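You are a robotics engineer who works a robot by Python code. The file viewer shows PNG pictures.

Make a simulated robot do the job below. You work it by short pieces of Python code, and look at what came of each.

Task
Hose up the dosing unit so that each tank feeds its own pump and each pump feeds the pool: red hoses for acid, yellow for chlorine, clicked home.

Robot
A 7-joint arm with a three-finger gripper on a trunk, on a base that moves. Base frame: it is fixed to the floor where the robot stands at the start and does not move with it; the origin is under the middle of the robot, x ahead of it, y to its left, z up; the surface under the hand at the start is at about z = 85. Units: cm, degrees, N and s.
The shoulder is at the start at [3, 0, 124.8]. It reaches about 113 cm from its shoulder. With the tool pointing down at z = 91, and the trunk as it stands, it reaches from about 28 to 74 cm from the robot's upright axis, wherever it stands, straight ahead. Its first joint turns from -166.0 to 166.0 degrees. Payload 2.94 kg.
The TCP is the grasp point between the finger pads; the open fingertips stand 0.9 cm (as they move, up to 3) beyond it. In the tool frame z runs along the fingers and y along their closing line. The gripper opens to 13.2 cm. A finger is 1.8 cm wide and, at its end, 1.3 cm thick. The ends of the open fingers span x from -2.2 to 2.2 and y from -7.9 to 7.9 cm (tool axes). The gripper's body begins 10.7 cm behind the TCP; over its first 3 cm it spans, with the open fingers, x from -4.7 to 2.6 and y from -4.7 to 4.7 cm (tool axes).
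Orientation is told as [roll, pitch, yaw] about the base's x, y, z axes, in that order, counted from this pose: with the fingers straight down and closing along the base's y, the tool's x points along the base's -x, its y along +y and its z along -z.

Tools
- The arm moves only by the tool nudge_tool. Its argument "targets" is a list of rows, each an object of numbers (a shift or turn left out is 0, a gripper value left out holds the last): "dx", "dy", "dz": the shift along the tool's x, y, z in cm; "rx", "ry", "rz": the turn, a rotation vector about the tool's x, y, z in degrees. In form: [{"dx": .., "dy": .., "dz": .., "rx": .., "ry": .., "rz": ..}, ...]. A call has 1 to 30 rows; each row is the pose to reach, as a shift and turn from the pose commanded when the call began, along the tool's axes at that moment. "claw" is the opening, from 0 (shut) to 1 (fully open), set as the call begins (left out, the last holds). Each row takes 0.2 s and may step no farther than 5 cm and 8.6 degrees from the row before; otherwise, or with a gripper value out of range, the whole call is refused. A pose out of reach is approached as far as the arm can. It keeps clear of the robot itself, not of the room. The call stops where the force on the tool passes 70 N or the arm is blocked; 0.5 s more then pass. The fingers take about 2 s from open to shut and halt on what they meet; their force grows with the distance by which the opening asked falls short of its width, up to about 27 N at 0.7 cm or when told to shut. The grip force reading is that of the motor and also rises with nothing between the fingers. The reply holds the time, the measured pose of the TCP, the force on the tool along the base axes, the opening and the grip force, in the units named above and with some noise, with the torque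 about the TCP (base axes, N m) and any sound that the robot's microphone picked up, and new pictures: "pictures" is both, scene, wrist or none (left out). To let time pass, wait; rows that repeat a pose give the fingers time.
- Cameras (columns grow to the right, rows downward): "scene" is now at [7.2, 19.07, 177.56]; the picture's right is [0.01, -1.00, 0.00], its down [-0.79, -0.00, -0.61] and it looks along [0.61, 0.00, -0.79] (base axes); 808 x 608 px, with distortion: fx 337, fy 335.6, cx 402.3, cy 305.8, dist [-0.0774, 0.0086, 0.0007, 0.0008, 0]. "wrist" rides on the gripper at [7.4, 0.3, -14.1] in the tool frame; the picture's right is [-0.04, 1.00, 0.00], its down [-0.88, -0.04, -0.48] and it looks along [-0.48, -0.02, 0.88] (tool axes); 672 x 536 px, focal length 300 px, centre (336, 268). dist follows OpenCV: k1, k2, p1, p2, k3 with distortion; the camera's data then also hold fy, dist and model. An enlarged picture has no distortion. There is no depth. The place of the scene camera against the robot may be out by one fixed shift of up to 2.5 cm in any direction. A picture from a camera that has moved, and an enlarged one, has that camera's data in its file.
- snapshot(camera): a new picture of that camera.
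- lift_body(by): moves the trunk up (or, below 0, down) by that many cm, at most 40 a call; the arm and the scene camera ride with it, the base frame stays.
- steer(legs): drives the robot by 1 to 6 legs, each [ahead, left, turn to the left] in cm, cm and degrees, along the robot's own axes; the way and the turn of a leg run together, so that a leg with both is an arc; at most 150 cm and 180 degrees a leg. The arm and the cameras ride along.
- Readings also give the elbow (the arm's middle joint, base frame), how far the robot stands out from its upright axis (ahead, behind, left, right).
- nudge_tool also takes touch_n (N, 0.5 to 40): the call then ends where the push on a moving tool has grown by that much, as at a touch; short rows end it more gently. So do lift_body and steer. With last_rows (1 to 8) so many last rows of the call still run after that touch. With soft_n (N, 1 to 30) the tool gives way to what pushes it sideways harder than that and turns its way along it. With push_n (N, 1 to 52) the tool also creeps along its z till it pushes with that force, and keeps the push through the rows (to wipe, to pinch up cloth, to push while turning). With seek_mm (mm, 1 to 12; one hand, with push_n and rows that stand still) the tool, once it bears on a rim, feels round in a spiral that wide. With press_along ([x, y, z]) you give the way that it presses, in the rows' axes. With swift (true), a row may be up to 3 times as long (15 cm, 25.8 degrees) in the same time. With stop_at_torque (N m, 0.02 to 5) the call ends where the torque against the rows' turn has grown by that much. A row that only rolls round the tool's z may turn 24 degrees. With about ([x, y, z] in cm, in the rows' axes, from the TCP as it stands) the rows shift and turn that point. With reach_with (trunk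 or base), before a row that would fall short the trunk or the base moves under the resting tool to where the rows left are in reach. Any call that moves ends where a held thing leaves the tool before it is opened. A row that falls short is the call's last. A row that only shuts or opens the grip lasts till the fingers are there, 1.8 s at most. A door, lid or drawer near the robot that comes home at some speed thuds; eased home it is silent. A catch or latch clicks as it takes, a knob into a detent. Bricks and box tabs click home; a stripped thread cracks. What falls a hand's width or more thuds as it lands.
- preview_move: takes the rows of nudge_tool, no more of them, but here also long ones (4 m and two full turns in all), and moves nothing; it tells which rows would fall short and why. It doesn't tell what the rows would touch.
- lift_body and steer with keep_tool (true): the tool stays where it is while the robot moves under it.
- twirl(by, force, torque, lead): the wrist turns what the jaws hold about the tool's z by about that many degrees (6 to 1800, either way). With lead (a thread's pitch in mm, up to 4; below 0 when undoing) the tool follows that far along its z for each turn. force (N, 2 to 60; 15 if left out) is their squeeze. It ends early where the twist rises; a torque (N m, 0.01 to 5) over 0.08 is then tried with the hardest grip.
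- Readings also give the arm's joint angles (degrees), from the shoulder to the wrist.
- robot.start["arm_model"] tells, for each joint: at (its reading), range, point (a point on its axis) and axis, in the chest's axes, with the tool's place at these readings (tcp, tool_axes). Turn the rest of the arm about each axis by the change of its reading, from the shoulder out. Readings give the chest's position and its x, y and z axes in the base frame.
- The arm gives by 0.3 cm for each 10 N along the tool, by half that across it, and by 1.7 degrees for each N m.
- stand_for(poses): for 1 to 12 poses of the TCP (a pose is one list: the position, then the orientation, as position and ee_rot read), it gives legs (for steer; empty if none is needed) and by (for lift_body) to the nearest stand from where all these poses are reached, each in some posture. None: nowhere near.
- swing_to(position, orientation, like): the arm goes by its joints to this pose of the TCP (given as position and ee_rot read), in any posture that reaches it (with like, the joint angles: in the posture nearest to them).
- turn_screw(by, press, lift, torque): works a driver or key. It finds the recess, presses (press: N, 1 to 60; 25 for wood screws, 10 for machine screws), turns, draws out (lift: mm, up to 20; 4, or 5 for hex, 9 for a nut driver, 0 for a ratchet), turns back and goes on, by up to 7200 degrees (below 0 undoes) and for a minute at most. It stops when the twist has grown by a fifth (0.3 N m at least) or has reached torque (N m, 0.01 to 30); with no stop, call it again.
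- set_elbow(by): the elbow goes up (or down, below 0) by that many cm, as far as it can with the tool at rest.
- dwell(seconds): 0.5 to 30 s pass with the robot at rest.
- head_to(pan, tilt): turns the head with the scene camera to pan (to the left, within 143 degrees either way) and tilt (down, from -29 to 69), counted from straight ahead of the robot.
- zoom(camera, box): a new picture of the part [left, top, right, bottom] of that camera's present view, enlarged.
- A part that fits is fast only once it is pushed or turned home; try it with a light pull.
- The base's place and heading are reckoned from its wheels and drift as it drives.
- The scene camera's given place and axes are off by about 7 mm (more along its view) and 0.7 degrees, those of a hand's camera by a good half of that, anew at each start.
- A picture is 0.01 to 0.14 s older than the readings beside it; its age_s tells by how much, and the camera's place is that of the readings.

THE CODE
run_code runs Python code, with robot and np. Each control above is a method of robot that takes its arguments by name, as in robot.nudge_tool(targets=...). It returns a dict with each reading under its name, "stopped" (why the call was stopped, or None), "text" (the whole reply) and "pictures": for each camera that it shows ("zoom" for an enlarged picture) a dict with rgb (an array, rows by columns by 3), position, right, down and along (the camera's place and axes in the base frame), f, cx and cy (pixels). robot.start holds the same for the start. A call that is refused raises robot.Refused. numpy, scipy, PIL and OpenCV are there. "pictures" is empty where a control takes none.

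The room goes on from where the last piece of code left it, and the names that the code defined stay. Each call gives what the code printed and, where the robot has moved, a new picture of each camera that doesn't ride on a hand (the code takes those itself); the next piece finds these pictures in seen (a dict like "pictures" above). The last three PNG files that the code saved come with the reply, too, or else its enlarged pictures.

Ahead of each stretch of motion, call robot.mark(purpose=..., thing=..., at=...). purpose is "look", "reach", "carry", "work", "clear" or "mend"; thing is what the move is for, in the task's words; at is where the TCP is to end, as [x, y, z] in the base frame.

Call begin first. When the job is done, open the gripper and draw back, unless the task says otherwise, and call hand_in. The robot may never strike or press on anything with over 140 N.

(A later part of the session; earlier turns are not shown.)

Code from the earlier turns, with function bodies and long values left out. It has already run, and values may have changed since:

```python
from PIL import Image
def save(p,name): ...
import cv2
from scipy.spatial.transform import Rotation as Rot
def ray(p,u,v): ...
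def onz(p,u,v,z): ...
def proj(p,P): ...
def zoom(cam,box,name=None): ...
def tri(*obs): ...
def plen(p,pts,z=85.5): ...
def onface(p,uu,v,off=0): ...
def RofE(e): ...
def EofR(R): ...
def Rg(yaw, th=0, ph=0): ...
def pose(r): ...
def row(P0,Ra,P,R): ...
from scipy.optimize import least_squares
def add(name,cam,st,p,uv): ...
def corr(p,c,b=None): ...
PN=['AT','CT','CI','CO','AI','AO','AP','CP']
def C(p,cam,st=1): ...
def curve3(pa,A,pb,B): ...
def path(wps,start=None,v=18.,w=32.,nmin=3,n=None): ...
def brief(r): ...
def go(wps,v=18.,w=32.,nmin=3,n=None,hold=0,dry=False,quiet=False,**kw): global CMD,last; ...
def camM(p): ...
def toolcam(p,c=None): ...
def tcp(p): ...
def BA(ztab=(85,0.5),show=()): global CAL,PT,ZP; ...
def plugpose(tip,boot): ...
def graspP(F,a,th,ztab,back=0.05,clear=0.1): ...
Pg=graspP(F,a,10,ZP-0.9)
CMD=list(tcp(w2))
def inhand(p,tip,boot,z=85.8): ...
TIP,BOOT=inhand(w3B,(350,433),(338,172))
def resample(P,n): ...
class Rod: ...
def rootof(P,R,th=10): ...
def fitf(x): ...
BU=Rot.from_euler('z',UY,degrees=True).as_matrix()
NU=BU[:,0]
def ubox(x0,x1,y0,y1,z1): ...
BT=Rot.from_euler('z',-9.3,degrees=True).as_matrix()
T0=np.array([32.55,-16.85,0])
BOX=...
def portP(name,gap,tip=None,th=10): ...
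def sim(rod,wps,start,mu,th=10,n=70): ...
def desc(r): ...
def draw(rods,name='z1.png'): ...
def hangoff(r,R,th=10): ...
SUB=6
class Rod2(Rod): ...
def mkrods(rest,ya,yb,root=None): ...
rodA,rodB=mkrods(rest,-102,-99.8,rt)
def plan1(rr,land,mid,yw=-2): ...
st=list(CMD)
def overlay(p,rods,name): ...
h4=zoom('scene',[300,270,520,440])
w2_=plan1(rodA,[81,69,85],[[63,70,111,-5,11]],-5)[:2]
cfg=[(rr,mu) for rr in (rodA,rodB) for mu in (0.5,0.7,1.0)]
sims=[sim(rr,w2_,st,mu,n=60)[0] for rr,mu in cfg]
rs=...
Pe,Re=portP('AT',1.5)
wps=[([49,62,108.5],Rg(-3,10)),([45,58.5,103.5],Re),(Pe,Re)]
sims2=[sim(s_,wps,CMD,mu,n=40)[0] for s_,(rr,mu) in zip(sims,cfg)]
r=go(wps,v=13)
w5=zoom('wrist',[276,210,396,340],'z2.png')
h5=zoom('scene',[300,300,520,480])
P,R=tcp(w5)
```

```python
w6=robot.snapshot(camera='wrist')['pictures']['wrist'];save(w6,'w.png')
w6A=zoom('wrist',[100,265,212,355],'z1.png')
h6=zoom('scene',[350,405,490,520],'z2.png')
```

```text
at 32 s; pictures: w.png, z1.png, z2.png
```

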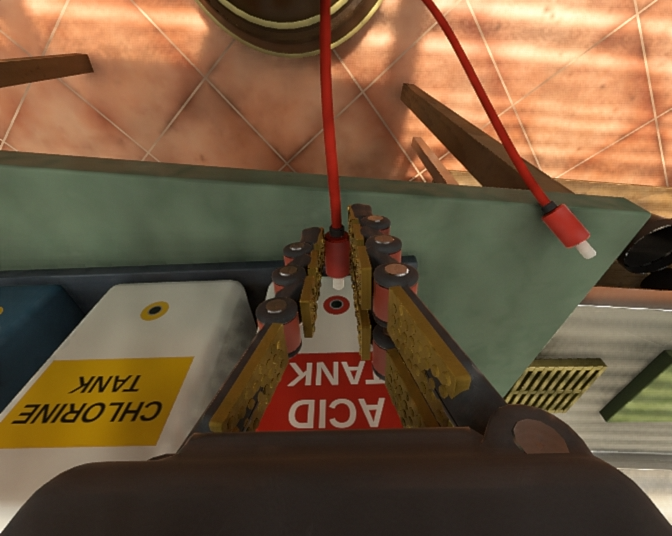

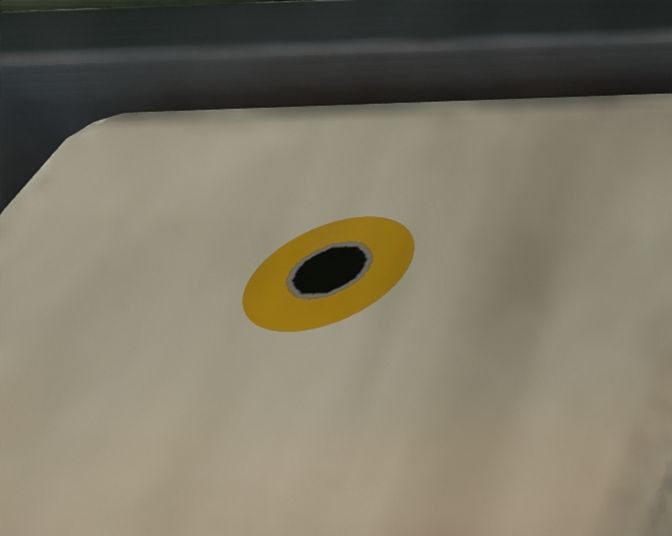

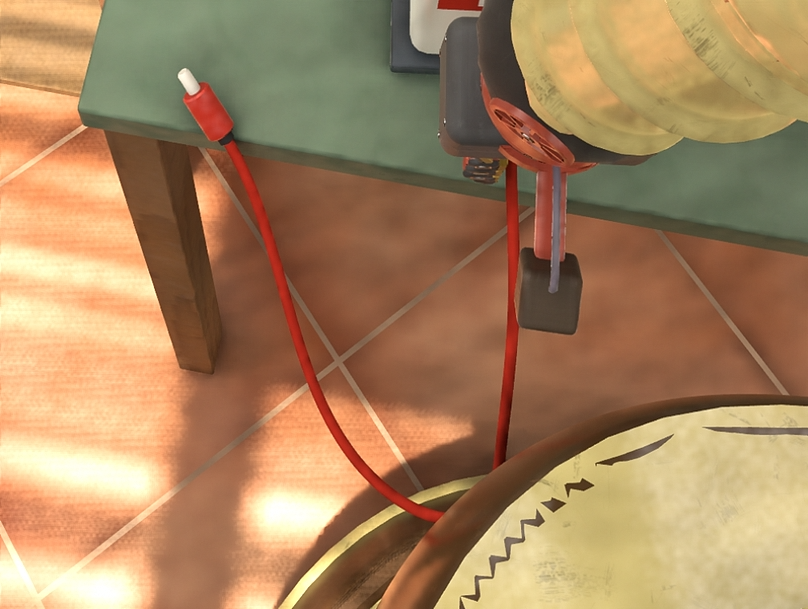

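```python
add('AT','w',1,w5,(338.5,389.5));add('CT','w',1,w6A,(329.5,271))
BA(show=PN)
P,R=tcp(w5);pw=C(w5,'w')
TIP=R.T@(onz(pw,346.5,317,(P+R@TIP)[2])-P);print(TIP)
def onplane(p,uv,Q,n):
    o,d=ray(p,*uv);return o+d*((Q-o)@n)/(d@n)
H=onplane(pw,(338.5,389.5),PT['AT'],NU);print('hole',H,'tip',P+R@TIP, 'ring',np.linalg.norm(onplane(pw,(283.5,391),H,NU)-onplane(pw,(393.5,391),H,NU)))
def goal(gap,H,P,R,TIP): return CMD[0]+(H-NU*gap-(P+R@TIP))
g0_,g1_=goal(0.6,H,P,R,TIP),goal(-1.3,H,P,R,TIP)
robot.mark(purpose='work',thing='red hose into the acid tank port',at=[float(x) for x in g1_])
r=go([(g0_,CMD[1]),(g1_,CMD[1])],v=1.5,touch_n=6)
P,R=tcp(r['w']);print('tip rel hole',BU.T@(P+R@TIP-H))
w7=zoom('wrist',[276,210,396,340],'z1.png')
```

```text
rms 0.33 {'s': array([ 0.646, -0.365, -1.416, -0.732, -0.047, -0.141]), 'w': array([ 0.038,  0.085,  0.077,  0.013, -0.312, -0.005]), 'b': array([0.318, 0.237, 0.086])} zplug 85.82 zport 89.78 yaw -2.29
AT [50.915 55.81  89.779]
CT [50.396 42.765 89.781]
CI [49.899 30.301 89.78 ]
CO [49.58  22.319 89.78 ]
AI [49.222 13.341 89.78 ]
AO [48.903  5.334 89.78 ]
AP [48.52  -4.211 89.778]
CP [ 48.159 -13.227  89.779]
[-3.547 -0.047  3.319]
hole [50.915 55.811 89.777] tip [49.446 56.067 89.574] ring 1.8858788275294125
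time: 34.8
position: [47.47, 56.05, 92.49]
ee_rot: [0.0, -9.9, -2.2]
contact_force: [-1.4, 0.9, -2.4]
ft_torque: [-0.04, 0.07, 0.0]
gripper_width: 1.55
finger_force: 27.1
joint angles: [-16.9, -15.1, 63.5, 117.3, -34.0, 5.8, 52.8]
elbow: [29.24, 51.71, 158.08]
joints allow a turn about the tool's z of: [140.0, -350.0]
trunk travel left (down, up): [-31.1, 22.9]
stopped in row 10: the force on the tool changed by as much as was asked; the commanded pose now lies on the row's line, as far along as the tool got
stopped stopped in row 10: the force on the tool changed by as much as was asked; the commanded pose now lies on the row's line, as far along as the tool got cmd [47.47 56.05 92.49] [ 0.  -9.9 -2.2]
tip rel hole [ 0.613 -0.025  0.083]
at 35 s; pictures: scene, z1.png
```

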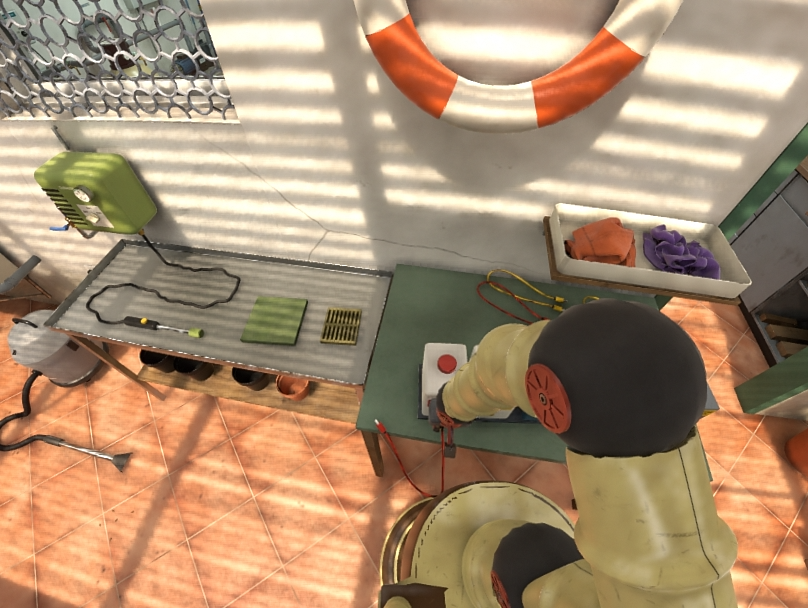

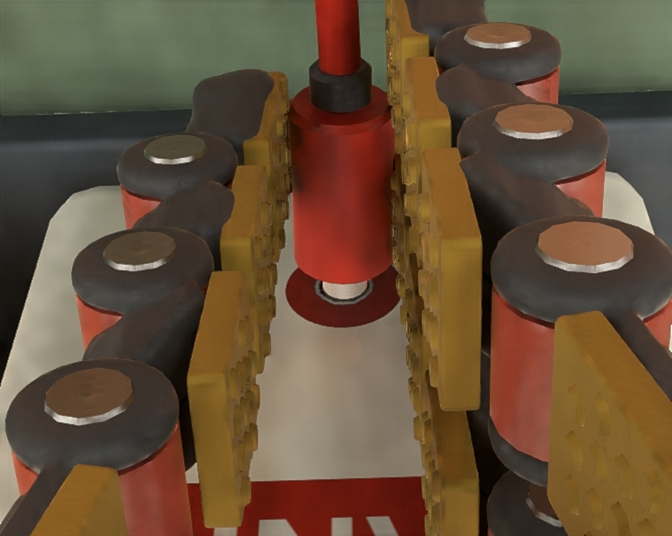

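```python
r=go([(CMD[0]+NU*1.15+[0,0,-0.08],CMD[1])],v=1.2,touch_n=22,hold=2)
P,R=tcp(r['w']);print('tip rel hole',BU.T@(P+R@TIP-H))
w7=zoom('wrist',[276,210,396,340],'z1.png')
```

```text
time: 36.8
position: [48.12, 55.81, 92.5]
ee_rot: [-0.1, -9.3, -2.1]
contact_force: [-12.6, 3.6, 4.5]
mean force: [-12.53, 3.65, 4.73]
ft_torque: [0.08, 0.17, 0.11]
gripper_width: 1.55
finger_force: 26.7
joint angles: [-16.1, -11.7, 60.7, 117.5, -33.1, 5.4, 51.0]
elbow: [30.36, 52.23, 158.25]
joints allow a turn about the tool's z of: [140.0, -350.0]
trunk travel left (down, up): [-31.1, 22.9]
heard: snap
stopped None cmd [48.619 56.002 92.41 ] [ 0.  -9.9 -2.2]
tip rel hole [ 1.204 -0.187  0.015]
at 37 s; pictures: scene, z1.png
```

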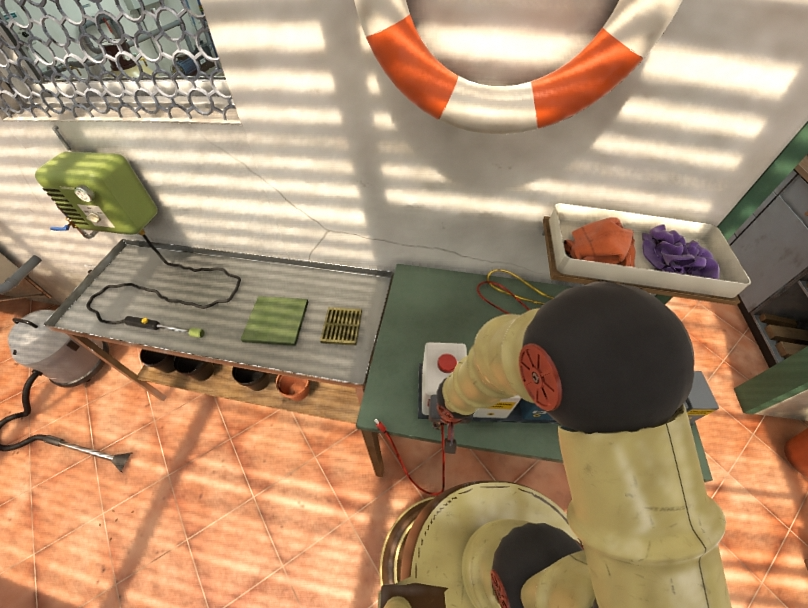

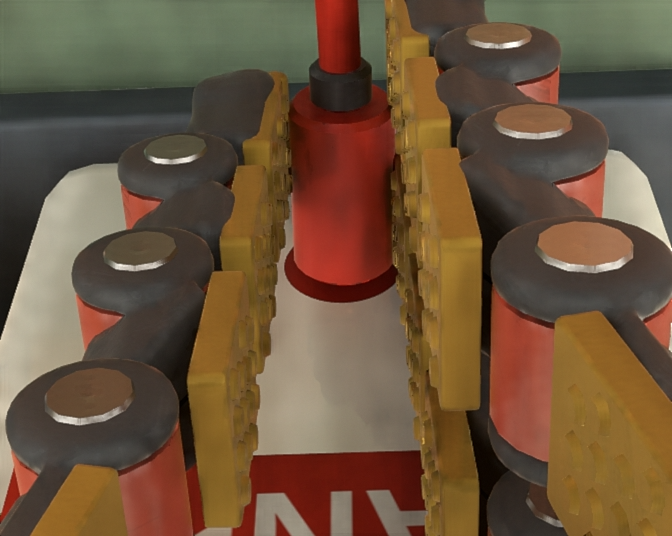

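```python
r=go([(CMD[0]-NU*0.62+[0,0.05,0.06],CMD[1])],v=2,hold=3)
P,R=tcp(r['w']);print('tip rel hole',BU.T@(P+R@TIP-H))
w7=zoom('wrist',[276,210,396,340],'z1.png')
w8=zoom('wrist',[510,180,622,270],'z2.png')
h8=zoom('scene',[350,405,420,460],'z3.png')
```

```text
time: 38.3
position: [48.11, 55.86, 92.52]
ee_rot: [-0.5, -9.9, -2.4]
contact_force: [0.5, -3.2, -0.9]
mean force: [-0.1, -2.99, -1.24]
ft_torque: [-0.11, 0.03, -0.07]
gripper_width: 1.55
finger_force: 26.5
joint angles: [-17.1, -15.3, 64.3, 116.1, -34.1, 6.7, 53.2]
elbow: [28.97, 51.65, 157.79]
joints allow a turn about the tool's z of: [140.0, -350.0]
trunk travel left (down, up): [-31.1, 22.9]
stopped None cmd [48.    56.078 92.47 ] [ 0.  -9.9 -2.2]
tip rel hole [ 1.246 -0.091  0.07 ]
at 38 s; pictures: scene, z1.png, z2.png, z3.png
```

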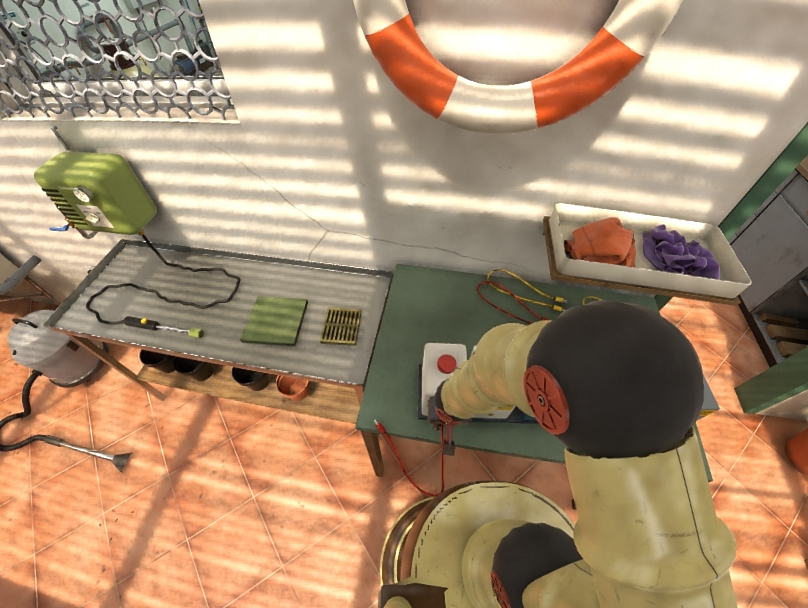

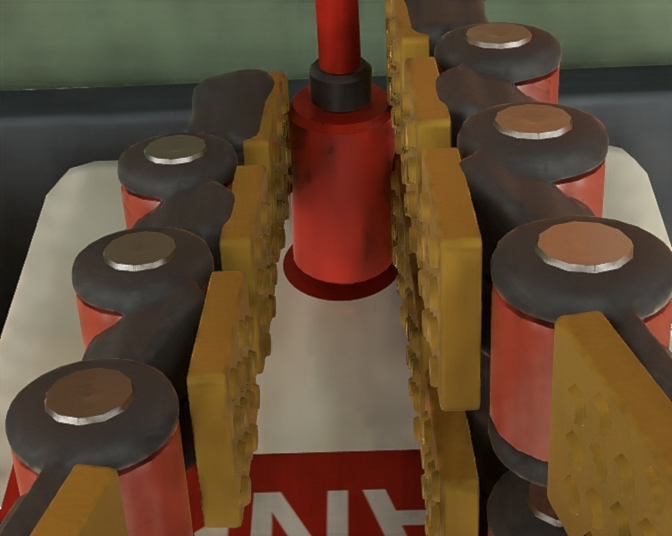

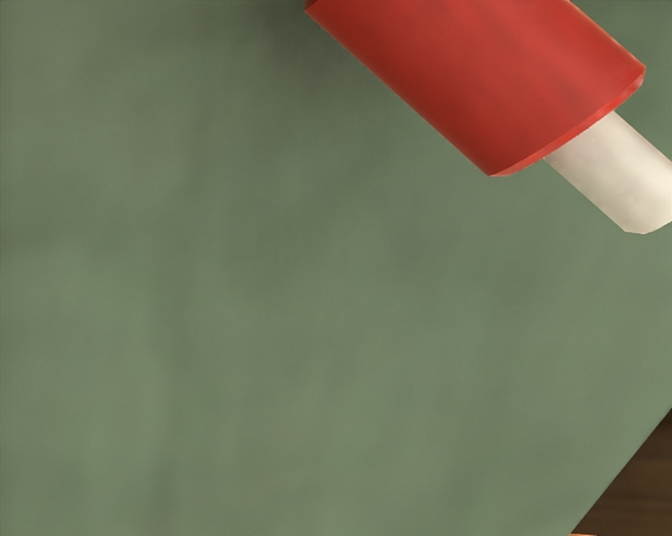

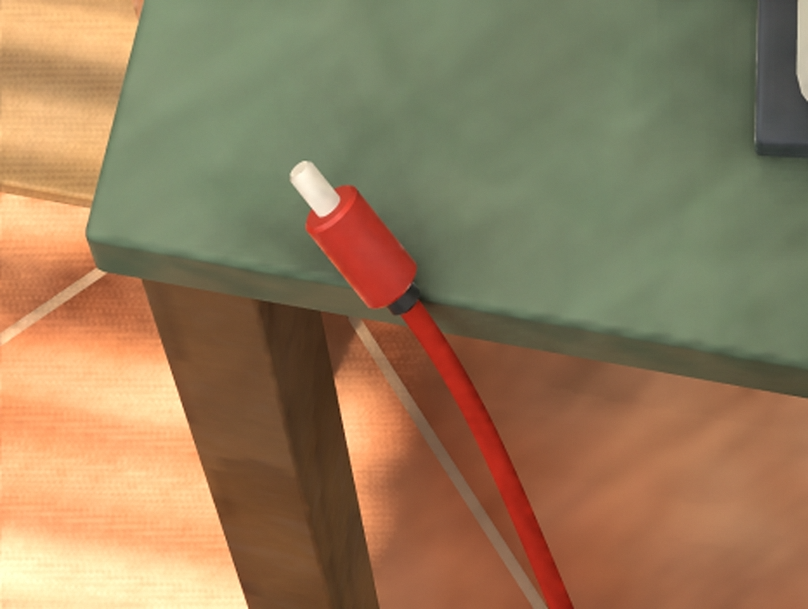

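```python
r=go([(CMD[0]-NU*0.2+[0,-0.08,0],CMD[1])],v=2,nmin=2,hold=3)
P,R=tcp(r['w']);print('tip rel hole',BU.T@(P+R@TIP-H))
w7=zoom('wrist',[276,210,396,340],'z1.png')
w8=zoom('wrist',[535,145,647,235],'z2.png')
h8=zoom('scene',[350,405,420,460],'z3.png')
```

```text
time: 39.6
position: [48.01, 55.89, 92.48]
ee_rot: [-0.3, -10.2, -2.3]
contact_force: [3.7, -1.8, -1.7]
mean force: [4.39, -1.37, -2.09]
ft_torque: [-0.06, -0.03, 0.0]
gripper_width: 1.55
finger_force: 27.0
joint angles: [-17.0, -16.2, 64.8, 116.2, -34.4, 6.5, 53.3]
elbow: [29.03, 51.65, 157.87]
joints allow a turn about the tool's z of: [140.0, -350.0]
trunk travel left (down, up): [-31.1, 22.9]
stopped None cmd [47.8   56.006 92.47 ] [ 0.  -9.9 -2.2]
tip rel hole [ 1.113 -0.107  0.023]
at 40 s; pictures: scene, z1.png, z2.png, z3.png
```

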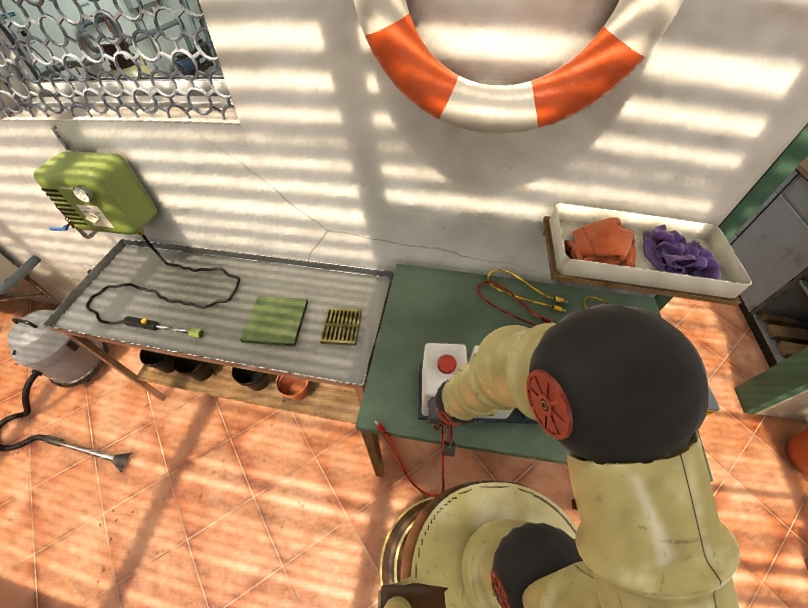

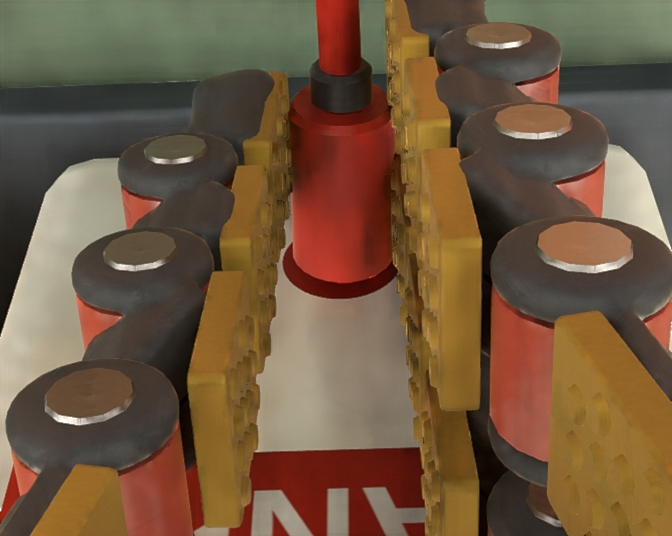

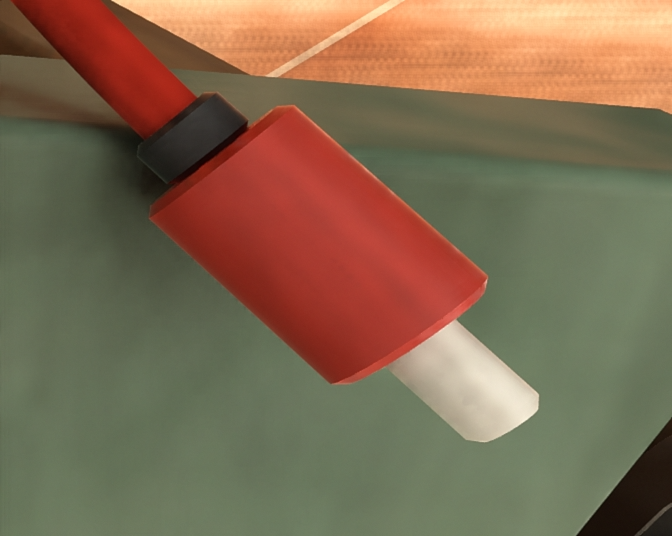

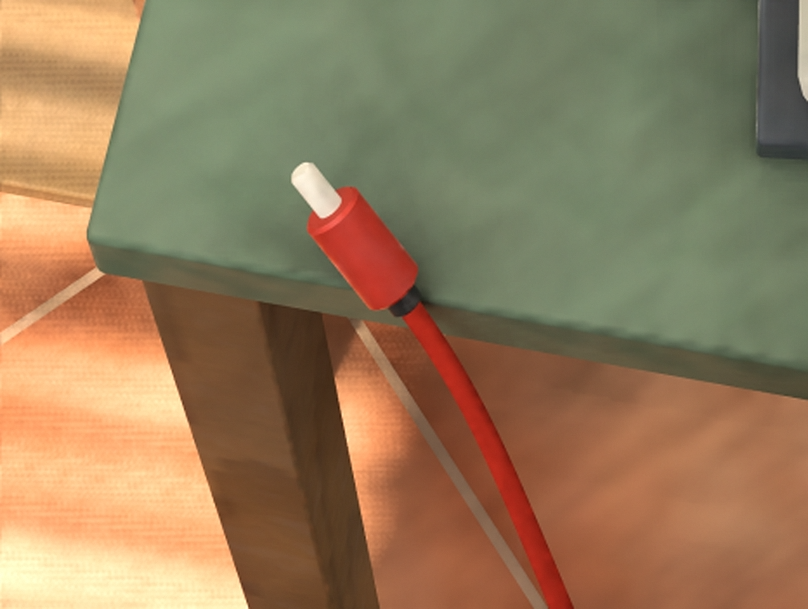

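```python
from scipy.ndimage import map_coordinates, gaussian_filter
def projN(p,X):
    d=np.asarray(X,float)-p['position'];z=d@p['along'];return np.c_[p['cx']+p['f']*(d@p['right'])/z,p['cy']+p['f']*(d@p['down'])/z]
PINL=1.38
def plugM(x): return Rot.from_euler('ZY',[x[3],-x[4]],degrees=True).as_matrix()
tt=np.linspace(0,2*np.pi,48,endpoint=False)
def rings(l): return np.concatenate([np.c_[np.full(48,s),r*np.cos(tt),r*np.sin(tt)] for s,r in l])
PARTS=[rings([(-2.8,.72),(-2.72,.8),(-.08,.8),(0,.72)]),rings([(0,.35),(PINL-.1,.35),(PINL,.27)]),rings([(-3.3,.42),(-3.25,.45),(-2.8,.45)])]
def sil(p,x):
    M=plugM(x);hs=[];out=[]
    for L in PARTS:
        uv=projN(p,x[:3]+L@M.T).astype(np.float32);i=cv2.convexHull(uv,returnPoints=False)[:,0];hs.append((uv[i],L[i]))
    for k in (0,1):
        uv,L=hs[k];c=uv.mean(0);uv2=np.r_[uv,uv[:1]];L2=np.r_[L,L[:1]];s=np.r_[0,np.cumsum(np.linalg.norm(np.diff(uv2,axis=0),axis=1))]
        for t in np.linspace(0,s[-1],60 if k==0 else 36,endpoint=False):
            j=min(np.searchsorted(s,t,'right')-1,len(uv)-1);f=(t-s[j])/max(s[j+1]-s[j],1e-6);q=uv2[j]*(1-f)+uv2[j+1]*f;e=uv2[j+1]-uv2[j];n=np.array([e[1],-e[0]])/max(np.linalg.norm(e),1e-6)
            if n@(q-c)<0:n=-n
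            if any(cv2.pointPolygonTest(hs[m][0],(float(q[0]),float(q[1])),True)>-3 for m in range(3) if m!=k): continue
            out.append((k,L2[j]*(1-f)+L2[j+1]*f,q,n))
    return out,hs
def feat(p,col):
    im=gaussian_filter(p['rgb'].astype(float),(1,1,0));r,g,b=im[...,0],im[...,1],im[...,2];t=r+g+b+20
    return [((r-g) if col=='r' else (r-b))/t*300,np.minimum(np.minimum(r,g),b)]
def fitplug(pics,x0,col='r',prior=None,name='fit.png',parts=(0,1)):
    x=np.array(x0,float);F=[feat(p,col) for p in pics]
    for rng in (0.3,0.22,0.15,0.1,0.07,0.07):
        D=[]
        for p,f in zip(pics,F):
            sc=p['f']/((x[:3]-p['position'])@p['along']);ts=np.arange(-max(3,rng*sc),max(3,rng*sc),0.5);rows=[]
            for k,L,q,n in sil(p,x)[0]:
                if k not in parts: continue
                pts=q+ts[:,None]*n;v=map_coordinates(f[k],pts[:,::-1].T,order=1,mode='nearest');g=-np.gradient(v,0.5);j=g.argmax()
                if g[j]>3: rows.append(np.r_[L,pts[j],n])
            D.append((p,np.array(rows),sc))
        def res(x):
            M=plugM(x);o=[((projN(p,x[:3]+d[:,:3]@M.T)-d[:,3:5])*d[:,5:7]).sum(1)/sc/0.03 for p,d,sc in D if len(d)]
            if prior: o.append(np.array([(x[i]-m)/s for i,(m,s) in prior.items()]*20))
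            return np.concatenate(o)
        s=least_squares(res,x,loss='soft_l1',x_scale=[1,1,1,20,20]);x=s.x
    ims=[]
    for p in pics:
        im=p['rgb'].copy()
        for uv,_ in sil(p,x)[1]: cv2.polylines(im,[np.round(uv).astype(np.int32)],True,(0,255,255),1)
        ims.append(cv2.resize(im,(int(im.shape[1]*536/im.shape[0]),536)))
    Image.fromarray(np.hstack(ims)).save(name);print('plug',x,'rms',np.sqrt(np.mean(s.fun**2)).round(2),len(s.fun));return x
def x_from(tip,boot):
    a=tip-boot;a/=np.linalg.norm(a);return np.r_[(tip+boot)/2+a*0.96,np.degrees(np.arctan2(a[1],a[0])),np.degrees(np.arcsin(a[2]))]
pa,pb=C(w8,'w'),C(h8,'s')
t_,b_=tri((pa,505,420),(pb,302,171)),tri((pa,172,120),(pb,410,307));print(t_,b_,np.linalg.norm(t_[0]-b_[0]))
x0=x_from(t_[0],b_[0]);print(x0)
xw=fitplug([pa],x0,name='z1.png');xB=fitplug([pa,pb],x0)
```

```text
(array([49.233, 73.902, 87.85 ]), [0.05, 0.05]) (array([46.76 , 71.172, 84.996]), [0.04, 0.04]) 4.659057089603407
[48.506 73.099 87.011 47.827 37.766]
plug [48.582 73.292 86.908 48.569 33.812] rms 0.43 73
plug [48.498 73.123 87.194 47.818 39.958] rms 0.97 137
at 40 s; pictures: z1.png, fit.png
```

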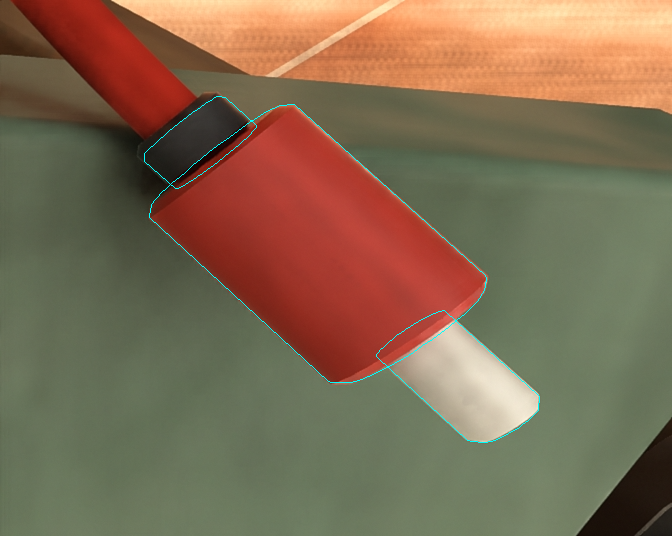

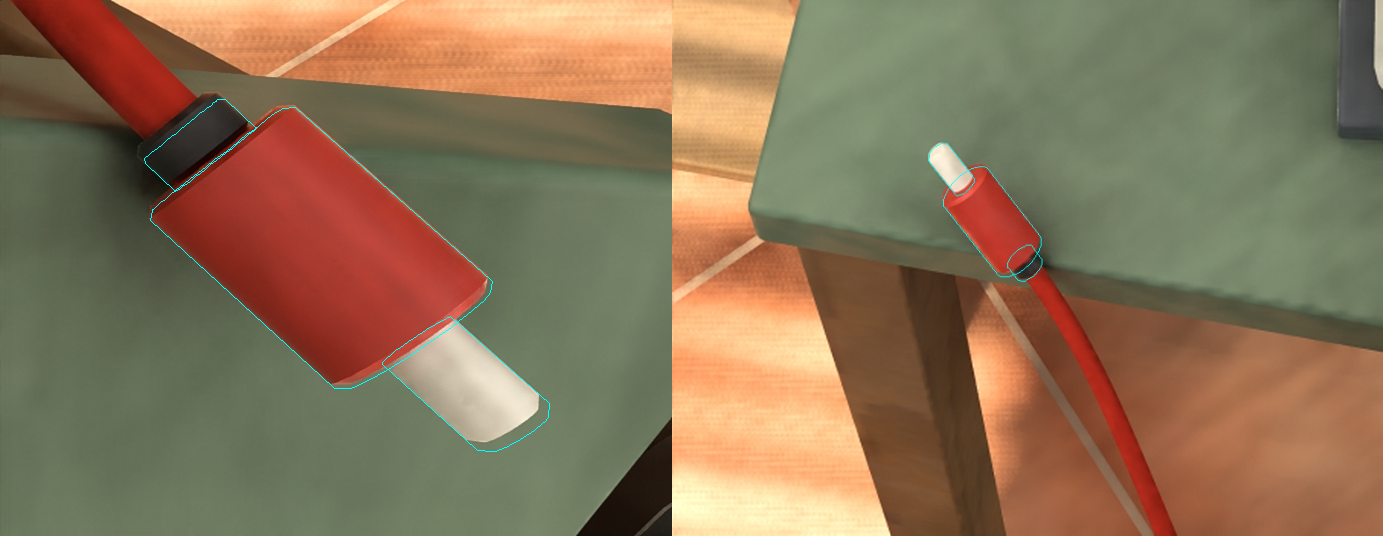

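```python
def graspT(x,th=10,ph=0,back=0.0,depth=0.38):
    # TCP pose for a plug pose x; depth: fingertips' middle below the plug's axis
    M=plugM(x)@Rot.from_euler('x',ph,degrees=True).as_matrix();t=np.radians(th)
    R=M@Rg(0,th);P=x[:3]+M@np.array([-(back+2.2*np.cos(t)+3*np.sin(t)),0,3*np.cos(t)-depth]);return P,R
def corners(P,R,w):
    o=[]
    for xs,sg in (((.9,-.9),-1),((2.2,.4,-.4,-2.2),1)):
        for x in xs:
            for y in (w/2,w/2+1.3): o.append(P+R@[x,sg*y,3])
    return np.array(o)
def bdist(X,boxes):
    out=[]
    for c,h,B in boxes:
        d=np.abs((X-c)@B)-h;out.append(np.linalg.norm(np.maximum(d,0),axis=1)+np.minimum(d.max(1),0))
    return np.array(out).min(0)
for ph_ in (0,-15,-25,-35,15):
    P,R=graspT(x0,8,ph_);print(ph_,P,P-26.8*R[:,2],bdist(corners(P,R,1.6),BOX).round(2))
robot.mark(purpose='clear',thing='red hose at the acid tank',at=[44.5,60,101])
r=robot.nudge_tool(targets=[{}],claw=0.27);brief(r)
r=go([(CMD[0]+[-1.4,0.1,3.5],Rg(-2,11)),([44.5,60,101],Rg(8,14))],v=14)
robot.mark(purpose='reach',thing='red hose, second plug',at=[float(t) for t in graspT(x0,8,-25)[0]])
r=robot.steer(legs=[[-5,-12,0]],keep_tool=True);print(r['text']);last=r
w9=robot.snapshot(camera='wrist')['pictures']['wrist'];save(w9,'w.png');CMD=list(tcp(w9))
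```

```text
0 [46.063 70.402 87.469] [ 33.171  56.171 106.165] [-0.27 -0.27  1.02  1.02  1.1   2.2   0.43  1.52  0.67  1.38  1.95  2.02]
-15 [45.602 70.893 87.399] [ 27.992  61.683 105.38 ] [-0.09  0.17  1.19  1.46  0.87  1.81  0.24  1.18  0.51  0.94  1.79  1.55]
-25 [45.351 71.248 87.277] [ 25.169  65.675 104.007] [0.04 0.47 1.31 1.74 0.71 1.51 0.11 0.91 0.42 0.65 1.69 1.26]
-35 [45.154 71.613 87.099] [ 22.954  69.78  102.   ] [ 0.17  0.76  1.42  2.01  0.54  1.19 -0.04  0.61  0.35  0.35  1.6   1.01]
15 [46.596 69.992 87.399] [ 39.167  51.56  105.38 ] [-0.42 -0.68  0.86  0.6   1.31  2.47  0.63  1.81  0.87  1.79  2.12  2.48]
time: 41.0
position: [48.01, 55.88, 92.44]
ee_rot: [-0.4, -10.0, -2.2]
contact_force: [-0.1, 0.6, -0.3]
mean force: [-0.28, -0.06, 0.42]
ft_torque: [-0.01, 0.0, 0.02]
gripper_width: 3.52
finger_force: 0.0
joint angles: [-16.9, -15.6, 64.5, 116.2, -34.3, 6.5, 53.0]
elbow: [28.99, 51.66, 157.9]
joints allow a turn about the tool's z of: [140.0, -350.0]
trunk travel left (down, up): [-31.1, 22.9]
time: 42.7
position: [44.58, 59.86, 100.91]
ee_rot: [-0.5, -14.4, 7.6]
contact_force: [-0.4, 0.1, 0.7]
ft_torque: [0.0, 0.01, 0.0]
gripper_width: 3.52
finger_force: 0.1
joint angles: [-27.1, -23.2, 48.9, 131.5, -29.2, 10.5, 47.7]
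elbow: [19.98, 50.31, 163.64]
joints allow a turn about the tool's z of: [140.0, -290.0]
trunk travel left (down, up): [-31.1, 22.9]
stopped None cmd [ 44.5  60.  101. ] [  0. -14.   8.]
time: 46.2
position: [44.56, 59.91, 100.87]
ee_rot: [-0.4, -14.4, 7.8]
contact_force: [-0.2, 0.0, 0.1]
ft_torque: [0.01, -0.01, 0.03]
gripper_width: 3.52
finger_force: 0.2
joint angles: [-40.9, -12.9, 51.4, 113.5, -27.3, 17.8, 58.6]
elbow: [20.62, 43.73, 162.0]
trunk travel left (down, up): [-31.4, 22.6]
robot x, y, heading: [8.3, 35.52, -0.1]
stands out: [39.1, 28.4, 29.6, 27.0]
chest position: [8.37, 36.01, 124.88]
chest axes: [[1.0, 0.0032, -0.0022], [-0.0032, 1.0, -0.0023], [0.0022, 0.0023, 1.0]]
head pan, tilt: [0.3, 51.9]
at 46 s; pictures: scene, w.png
```

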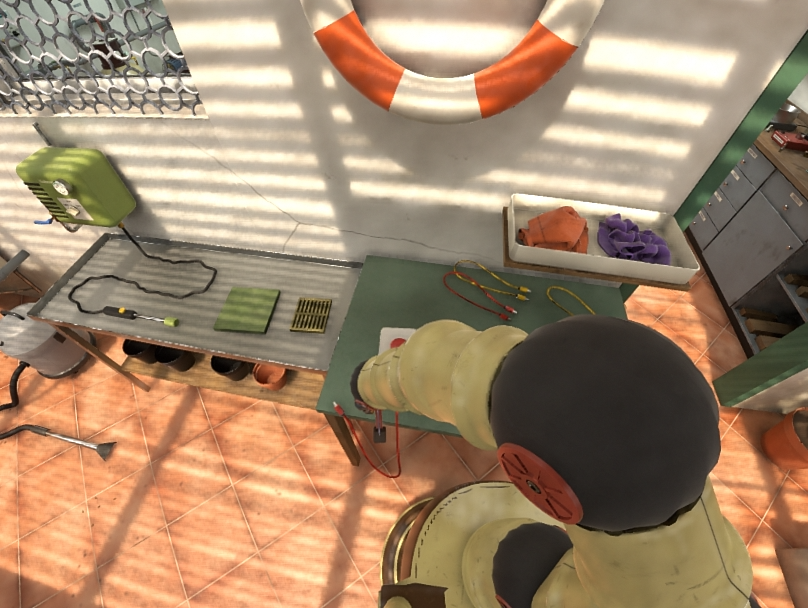

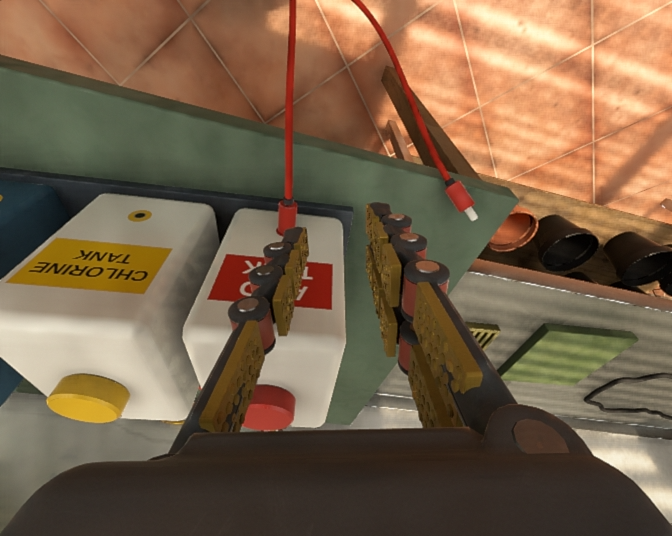

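```python
def zoomat(cam,P,name=None,half=None):
    p=C(robot.snapshot(camera=cam)['pictures'][cam],cam);c=proj(p,P)
    if cam=='scene':
        x,y=(c[0]-p['cx'])/p['f'],(c[1]-p['cy'])/p['f'];r2=x*x+y*y;k=1-0.0774*r2+0.0086*r2*r2;c=np.array([p['cx']+p['f']*x*k,p['cy']+p['fy']*y*k]);W,Hh=808,608;hw=half or 40
    else: W,Hh=672,536;hw=half or 56
    hh=hw*Hh/W;c=np.clip(c,[hw,hh],[W-hw,Hh-hh])
    p=zoom(cam,[c[0]-hw,c[1]-hh,c[0]+hw,c[1]+hh],name);q=C(p,cam);q['raw']=p;return q
pa=zoomat('wrist',x0[:3]-[.5,.5,.5]);pb=zoomat('scene',x0[:3])
xw=fitplug([pa],x0,name='z1.png');xB=fitplug([pa,pb],xw)
pc=zoomat('wrist',PT['CT'],'z2.png');print(proj(pc,PT['CT']))
Pg,R=graspT(xB,8,-25);print(Pg,EofR(R))
wps=[(Pg-R[:,2]*5,R),(Pg,R)];go(wps,dry=True);
```

```text
Traceback (most recent call last):
  File "code36", line 8, in <module>
    pa=zoomat('wrist',x0[:3]-[.5,.5,.5]);pb=zoomat('scene',x0[:3])
  File "code36", line 2, in zoomat
    p=C(robot.snapshot(camera=cam)['pictures'][cam],cam);c=proj(p,P)
  File "code12", line 43, in C
    def C(p,cam,st=1): return corr(p,CAL[cam],CAL['b'] if st==0 else None)
                                     ~~~^^^^^
KeyError: 'wrist'
at 46 s; pictures: none, as the robot has not moved
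```

```python
def C(p,cam,st=1): return corr(p,CAL[cam[0]],CAL['b'] if st==0 else None)
pa=zoomat('wrist',x0[:3]-[.5,.5,.5]);pb=zoomat('scene',x0[:3])
xw=fitplug([pa],x0,name='z1.png');xB=fitplug([pa,pb],xw)
pc=zoomat('wrist',PT['CT'],'z2.png');print(proj(pc,PT['CT']))
Pg,R=graspT(xB,8,-25);print(Pg,EofR(R))
wps=[(Pg-R[:,2]*5,R),(Pg,R)];go(wps,dry=True);
```

```text
plug [48.639 73.446 86.801 47.663 30.848] rms 0.43 74
plug [48.46  73.256 87.181 48.443 43.261] rms 0.76 145
[340.955 270.494]
[45.319 71.364 87.112] [-28.87  -50.4    53.738]
15 every row is in reach
at 46 s; pictures: scene, z1.png, fit.png, z2.png
```

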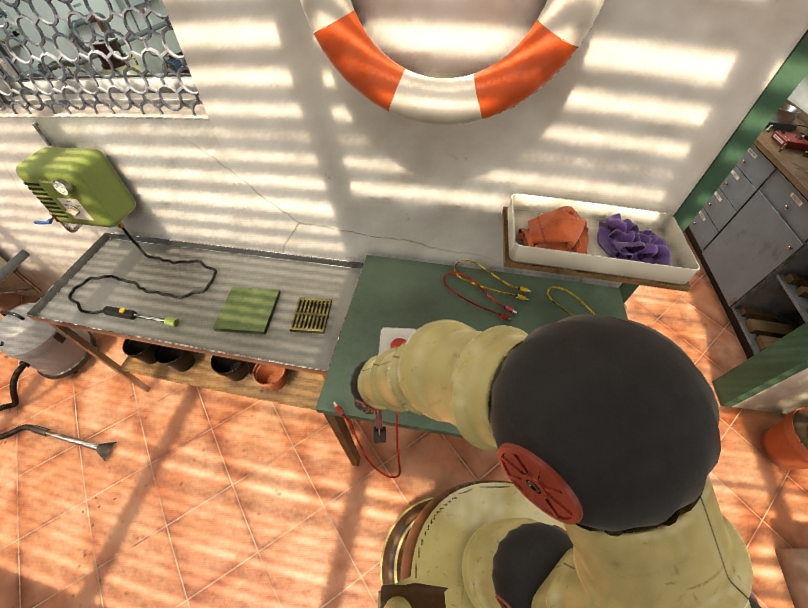

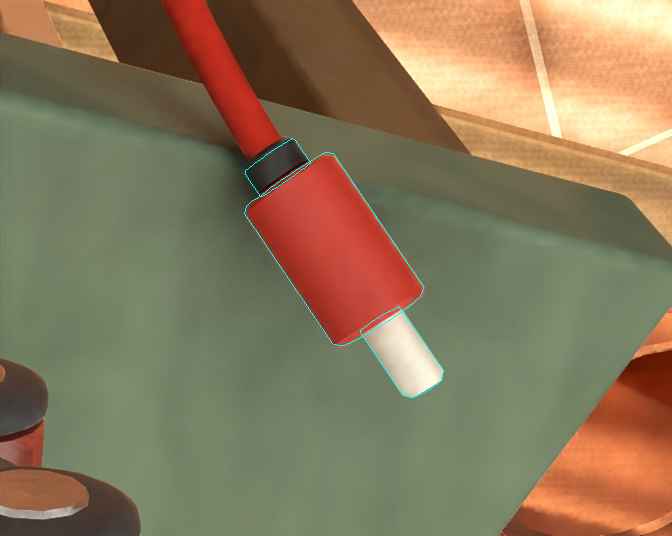

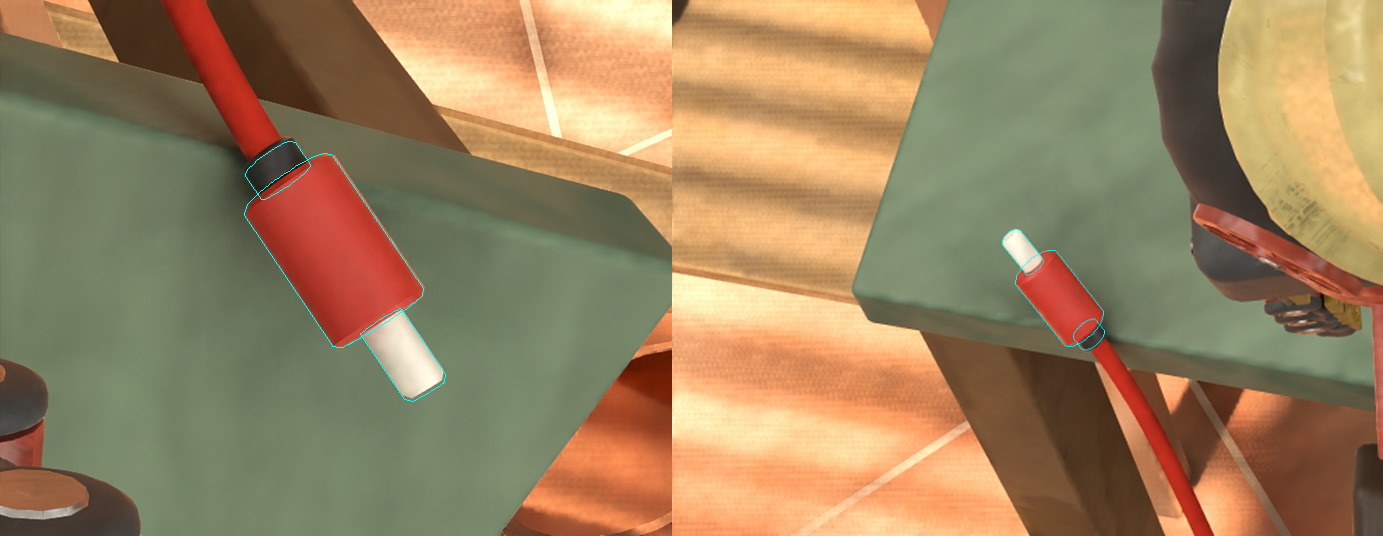

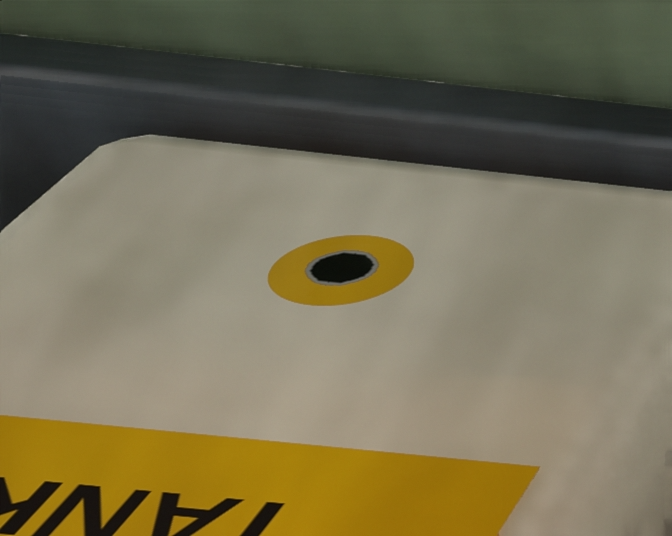

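```python
pa1,pb1=pa,pb
xB=np.array([48.55,73.3,87.0,48,37.])
Pg,R=graspT(xB,8,-25)
r=go([(Pg-R[:,2]*9+[1.5,-1,2],Rot.from_rotvec(Rot.from_matrix(R@CMD[1].T).as_rotvec()*0.75).as_matrix()@CMD[1]),(Pg-R[:,2]*4.5,R)],v=14);save(r['w'],'w.png')
pa=zoomat('wrist',xB[:3]-[.5,.5,.5])
xw=fitplug([pa],xB,name='z1.png');xB=fitplug([pa,pa1,C(w8,'w')],xB)
```

```text
time: 49.2
position: [42.18, 70.54, 90.21]
ee_rot: [-27.8, -44.2, 52.7]
contact_force: [-0.3, 0.2, -0.5]
ft_torque: [0.01, -0.01, -0.05]
gripper_width: 3.52
finger_force: 0.1
joint angles: [-69.2, -15.1, 94.8, 86.4, -115.0, 43.6, 138.2]
elbow: [17.17, 51.66, 146.6]
joints allow a turn about the tool's z of: [30.0, -340.0]
trunk travel left (down, up): [-31.4, 22.6]
stopped None cmd [42.043 70.524 90.161] [-28.066 -44.162  52.703]
plug [48.58  73.291 87.228 46.898 37.478] rms 0.33 69
plug [48.427 73.192 87.195 50.048 43.493] rms 1.52 183
at 49 s; pictures: scene, w.png, z1.png
```

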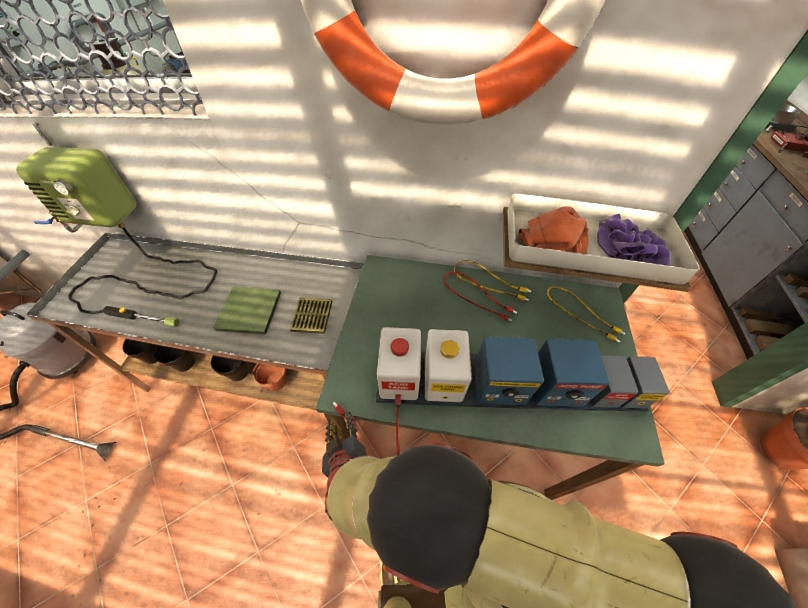

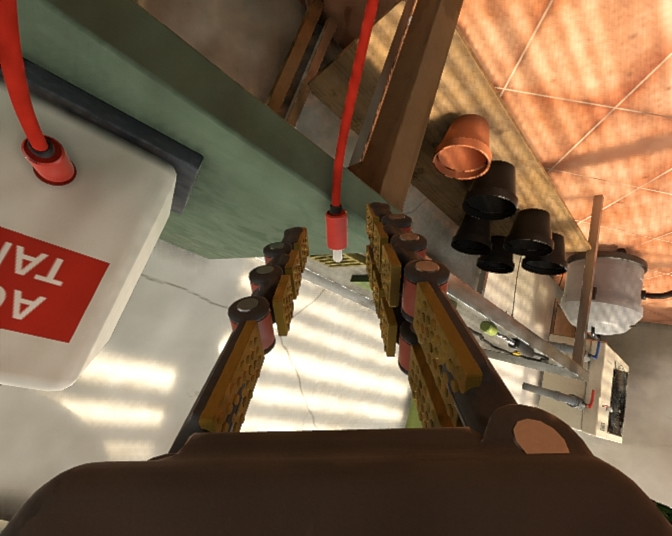

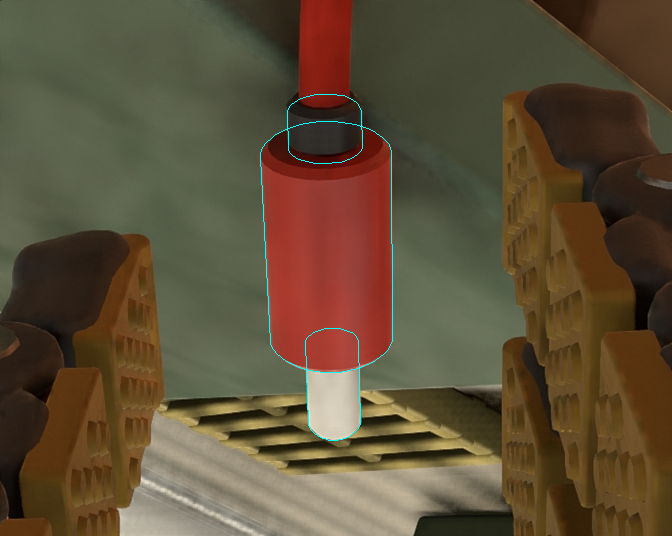

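```python
def combine(lst):
    N=[];obs=[]
    for p,x in lst:
        x=np.array(x);a=plugM(x)[:,0];c=x[:3]-1.4*a;n=np.cross(c-p['position'],a);N.append(n/np.linalg.norm(n));obs.append((p,*proj(p,c)))
    U,S,V=np.linalg.svd(np.array(N));d=V[-1]*np.sign(V[-1]@a);c,e=tri(*obs)
    # keep the centre on the last view's ray
    o,dd=ray(*obs[-1]);c=o+dd*((c-o)@dd)
    x=np.r_[c+1.4*d,np.degrees(np.arctan2(d[1],d[0])),np.degrees(np.arcsin(d[2]))];print('combined',x,S,e);return x
xB=combine([(C(w8,'w'),[48.582,73.292,86.908,48.569,33.812]),(pa1,[48.639,73.446,86.801,47.663,30.848]),(pa,xw)])
print([onz(pa1,*uv,85) for uv in [(0,92),(230,148),(660,258)]])
for ph_ in (-25,):
    Pg,R=graspT(xB,8,ph_);print(Pg,EofR(R),bdist(corners(Pg,R,1.6),BOX).round(2),bdist(corners(Pg,R,3.5),BOX).round(2))
print([(onz(pa1,*uv,85)-T0)@BT[:,0] for uv in [(0,92),(230,148),(660,258)]])
```

```text
combined [48.43  73.232 87.305 47.852 38.985] [1.682 0.412 0.003] [0.12, 0.05, 0.08]
[array([46.118, 66.718, 85.   ]), array([46.727, 70.735, 85.   ]), array([48.042, 78.802, 85.   ])]
[45.272 71.376 87.497] [-28.301 -46.14   52.721] [0.28 0.71 1.58 2.01 0.76 1.56 0.21 0.98 0.69 0.77 1.99 1.57] [0.59 1.02 1.89 2.32 1.35 2.15 0.76 1.57 0.63 1.31 1.68 1.44]
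[np.float64(-0.11522714302580565), np.float64(-0.16291022494411075), np.float64(-0.1692048865050516)]
at 49 s; pictures: none, as the robot has not moved
```

```python
xB=np.array([48.5,73.26,87.27,47.6,38.5]);Pg,R=graspT(xB,8,-25,back=-0.03,depth=0.45)
P,Rn=tcp(pa['raw']);off=CMD[0]-(P+pose(last)[0])/2;print(off,CMD[0]-P)
off=CMD[0]-P
r=go([(Pg+off-R[:,2]*2,R),(Pg+off,R)],v=5,touch_n=5,claw=0.22)
GB=[276,210,396,340]
if not r['stopped']:
    r=robot.nudge_tool(targets=[{}],claw=0.05);brief(r);last=r
wg=zoom('wrist',GB)
def fithand(p,th,col,depth=0.4,name='fit.png',x0=None,sd=(0.15,2.5)):
    # frame: tool turned so that the plug nominally lies along +x
    q=toolcam(p);q['rgb']=p['rgb'];M=Rg(0,th)
    for k in ('position','right','down','along'): q[k]=M@q[k]
    t=np.radians(th);x=np.array([2.2*np.cos(t)+3*np.sin(t),0,-(3*np.cos(t)-depth),0,0])
    x=fitplug([q],x if x0 is None else x0,col,prior={2:(x[2],sd[0]),4:(0,sd[1])},name=name)
    a=M.T@plugM(x)[:,0];F=M.T@x[:3];print('nominal front',(2.2*np.cos(t)+3*np.sin(t)).round(2));return F,a
print(fithand(w5,10,'r',0.33,'z1.png'))
print(fithand(wg,8,'r',0.45,sd=(5,50)))
Fh,ah=fithand(wg,8,'r',0.45);print(Fh,ah)
```

```text
[-0.064 -0.013 -0.092] [ 0.008 -0.01  -0.136]
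time: 51.6
position: [45.42, 71.24, 87.33]
ee_rot: [-28.2, -45.8, 52.4]
contact_force: [-0.7, -0.2, 0.5]
ft_torque: [-0.03, 0.01, -0.01]
gripper_width: 2.91
finger_force: 0.1
joint angles: [-64.8, -6.6, 96.4, 78.0, -121.8, 45.0, 142.3]
elbow: [19.44, 53.71, 143.62]
joints allow a turn about the tool's z of: [30.0, -340.0]
trunk travel left (down, up): [-31.4, 22.6]
stopped None cmd [45.408 71.435 87.325] [-28.242 -45.657  52.427]
time: 52.8
position: [45.39, 71.25, 87.36]
ee_rot: [-28.2, -45.7, 52.4]
contact_force: [0.4, -0.2, 0.3]
mean force: [-0.51, 0.18, 0.21]
ft_torque: [0.01, 0.03, 0.0]
gripper_width: 1.59
finger_force: 22.7
joint angles: [-64.9, -6.7, 96.3, 78.1, -121.7, 44.9, 142.2]
elbow: [19.42, 53.48, 143.58]
joints allow a turn about the tool's z of: [30.0, -340.0]
trunk travel left (down, up): [-31.8, 22.2]
plug [ 2.768 -0.039 -2.68  -1.064 -0.277] rms 1.03 104
nominal front 2.69
(array([-2.26 , -0.039,  3.12 ]), array([-0.984, -0.019,  0.178]))
plug [ 2.822 -0.035 -2.867 -0.444  1.175] rms 0.65 107
nominal front 2.6
(array([-2.396, -0.035,  3.232]), array([-0.993, -0.008,  0.119]))
plug [ 2.608 -0.028 -2.588 -0.38  -0.266] rms 0.83 107
nominal front 2.6
[-2.223 -0.028  2.926] [-0.99  -0.007  0.144]
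at 53 s; pictures: scene, z1.png, fit.png
```

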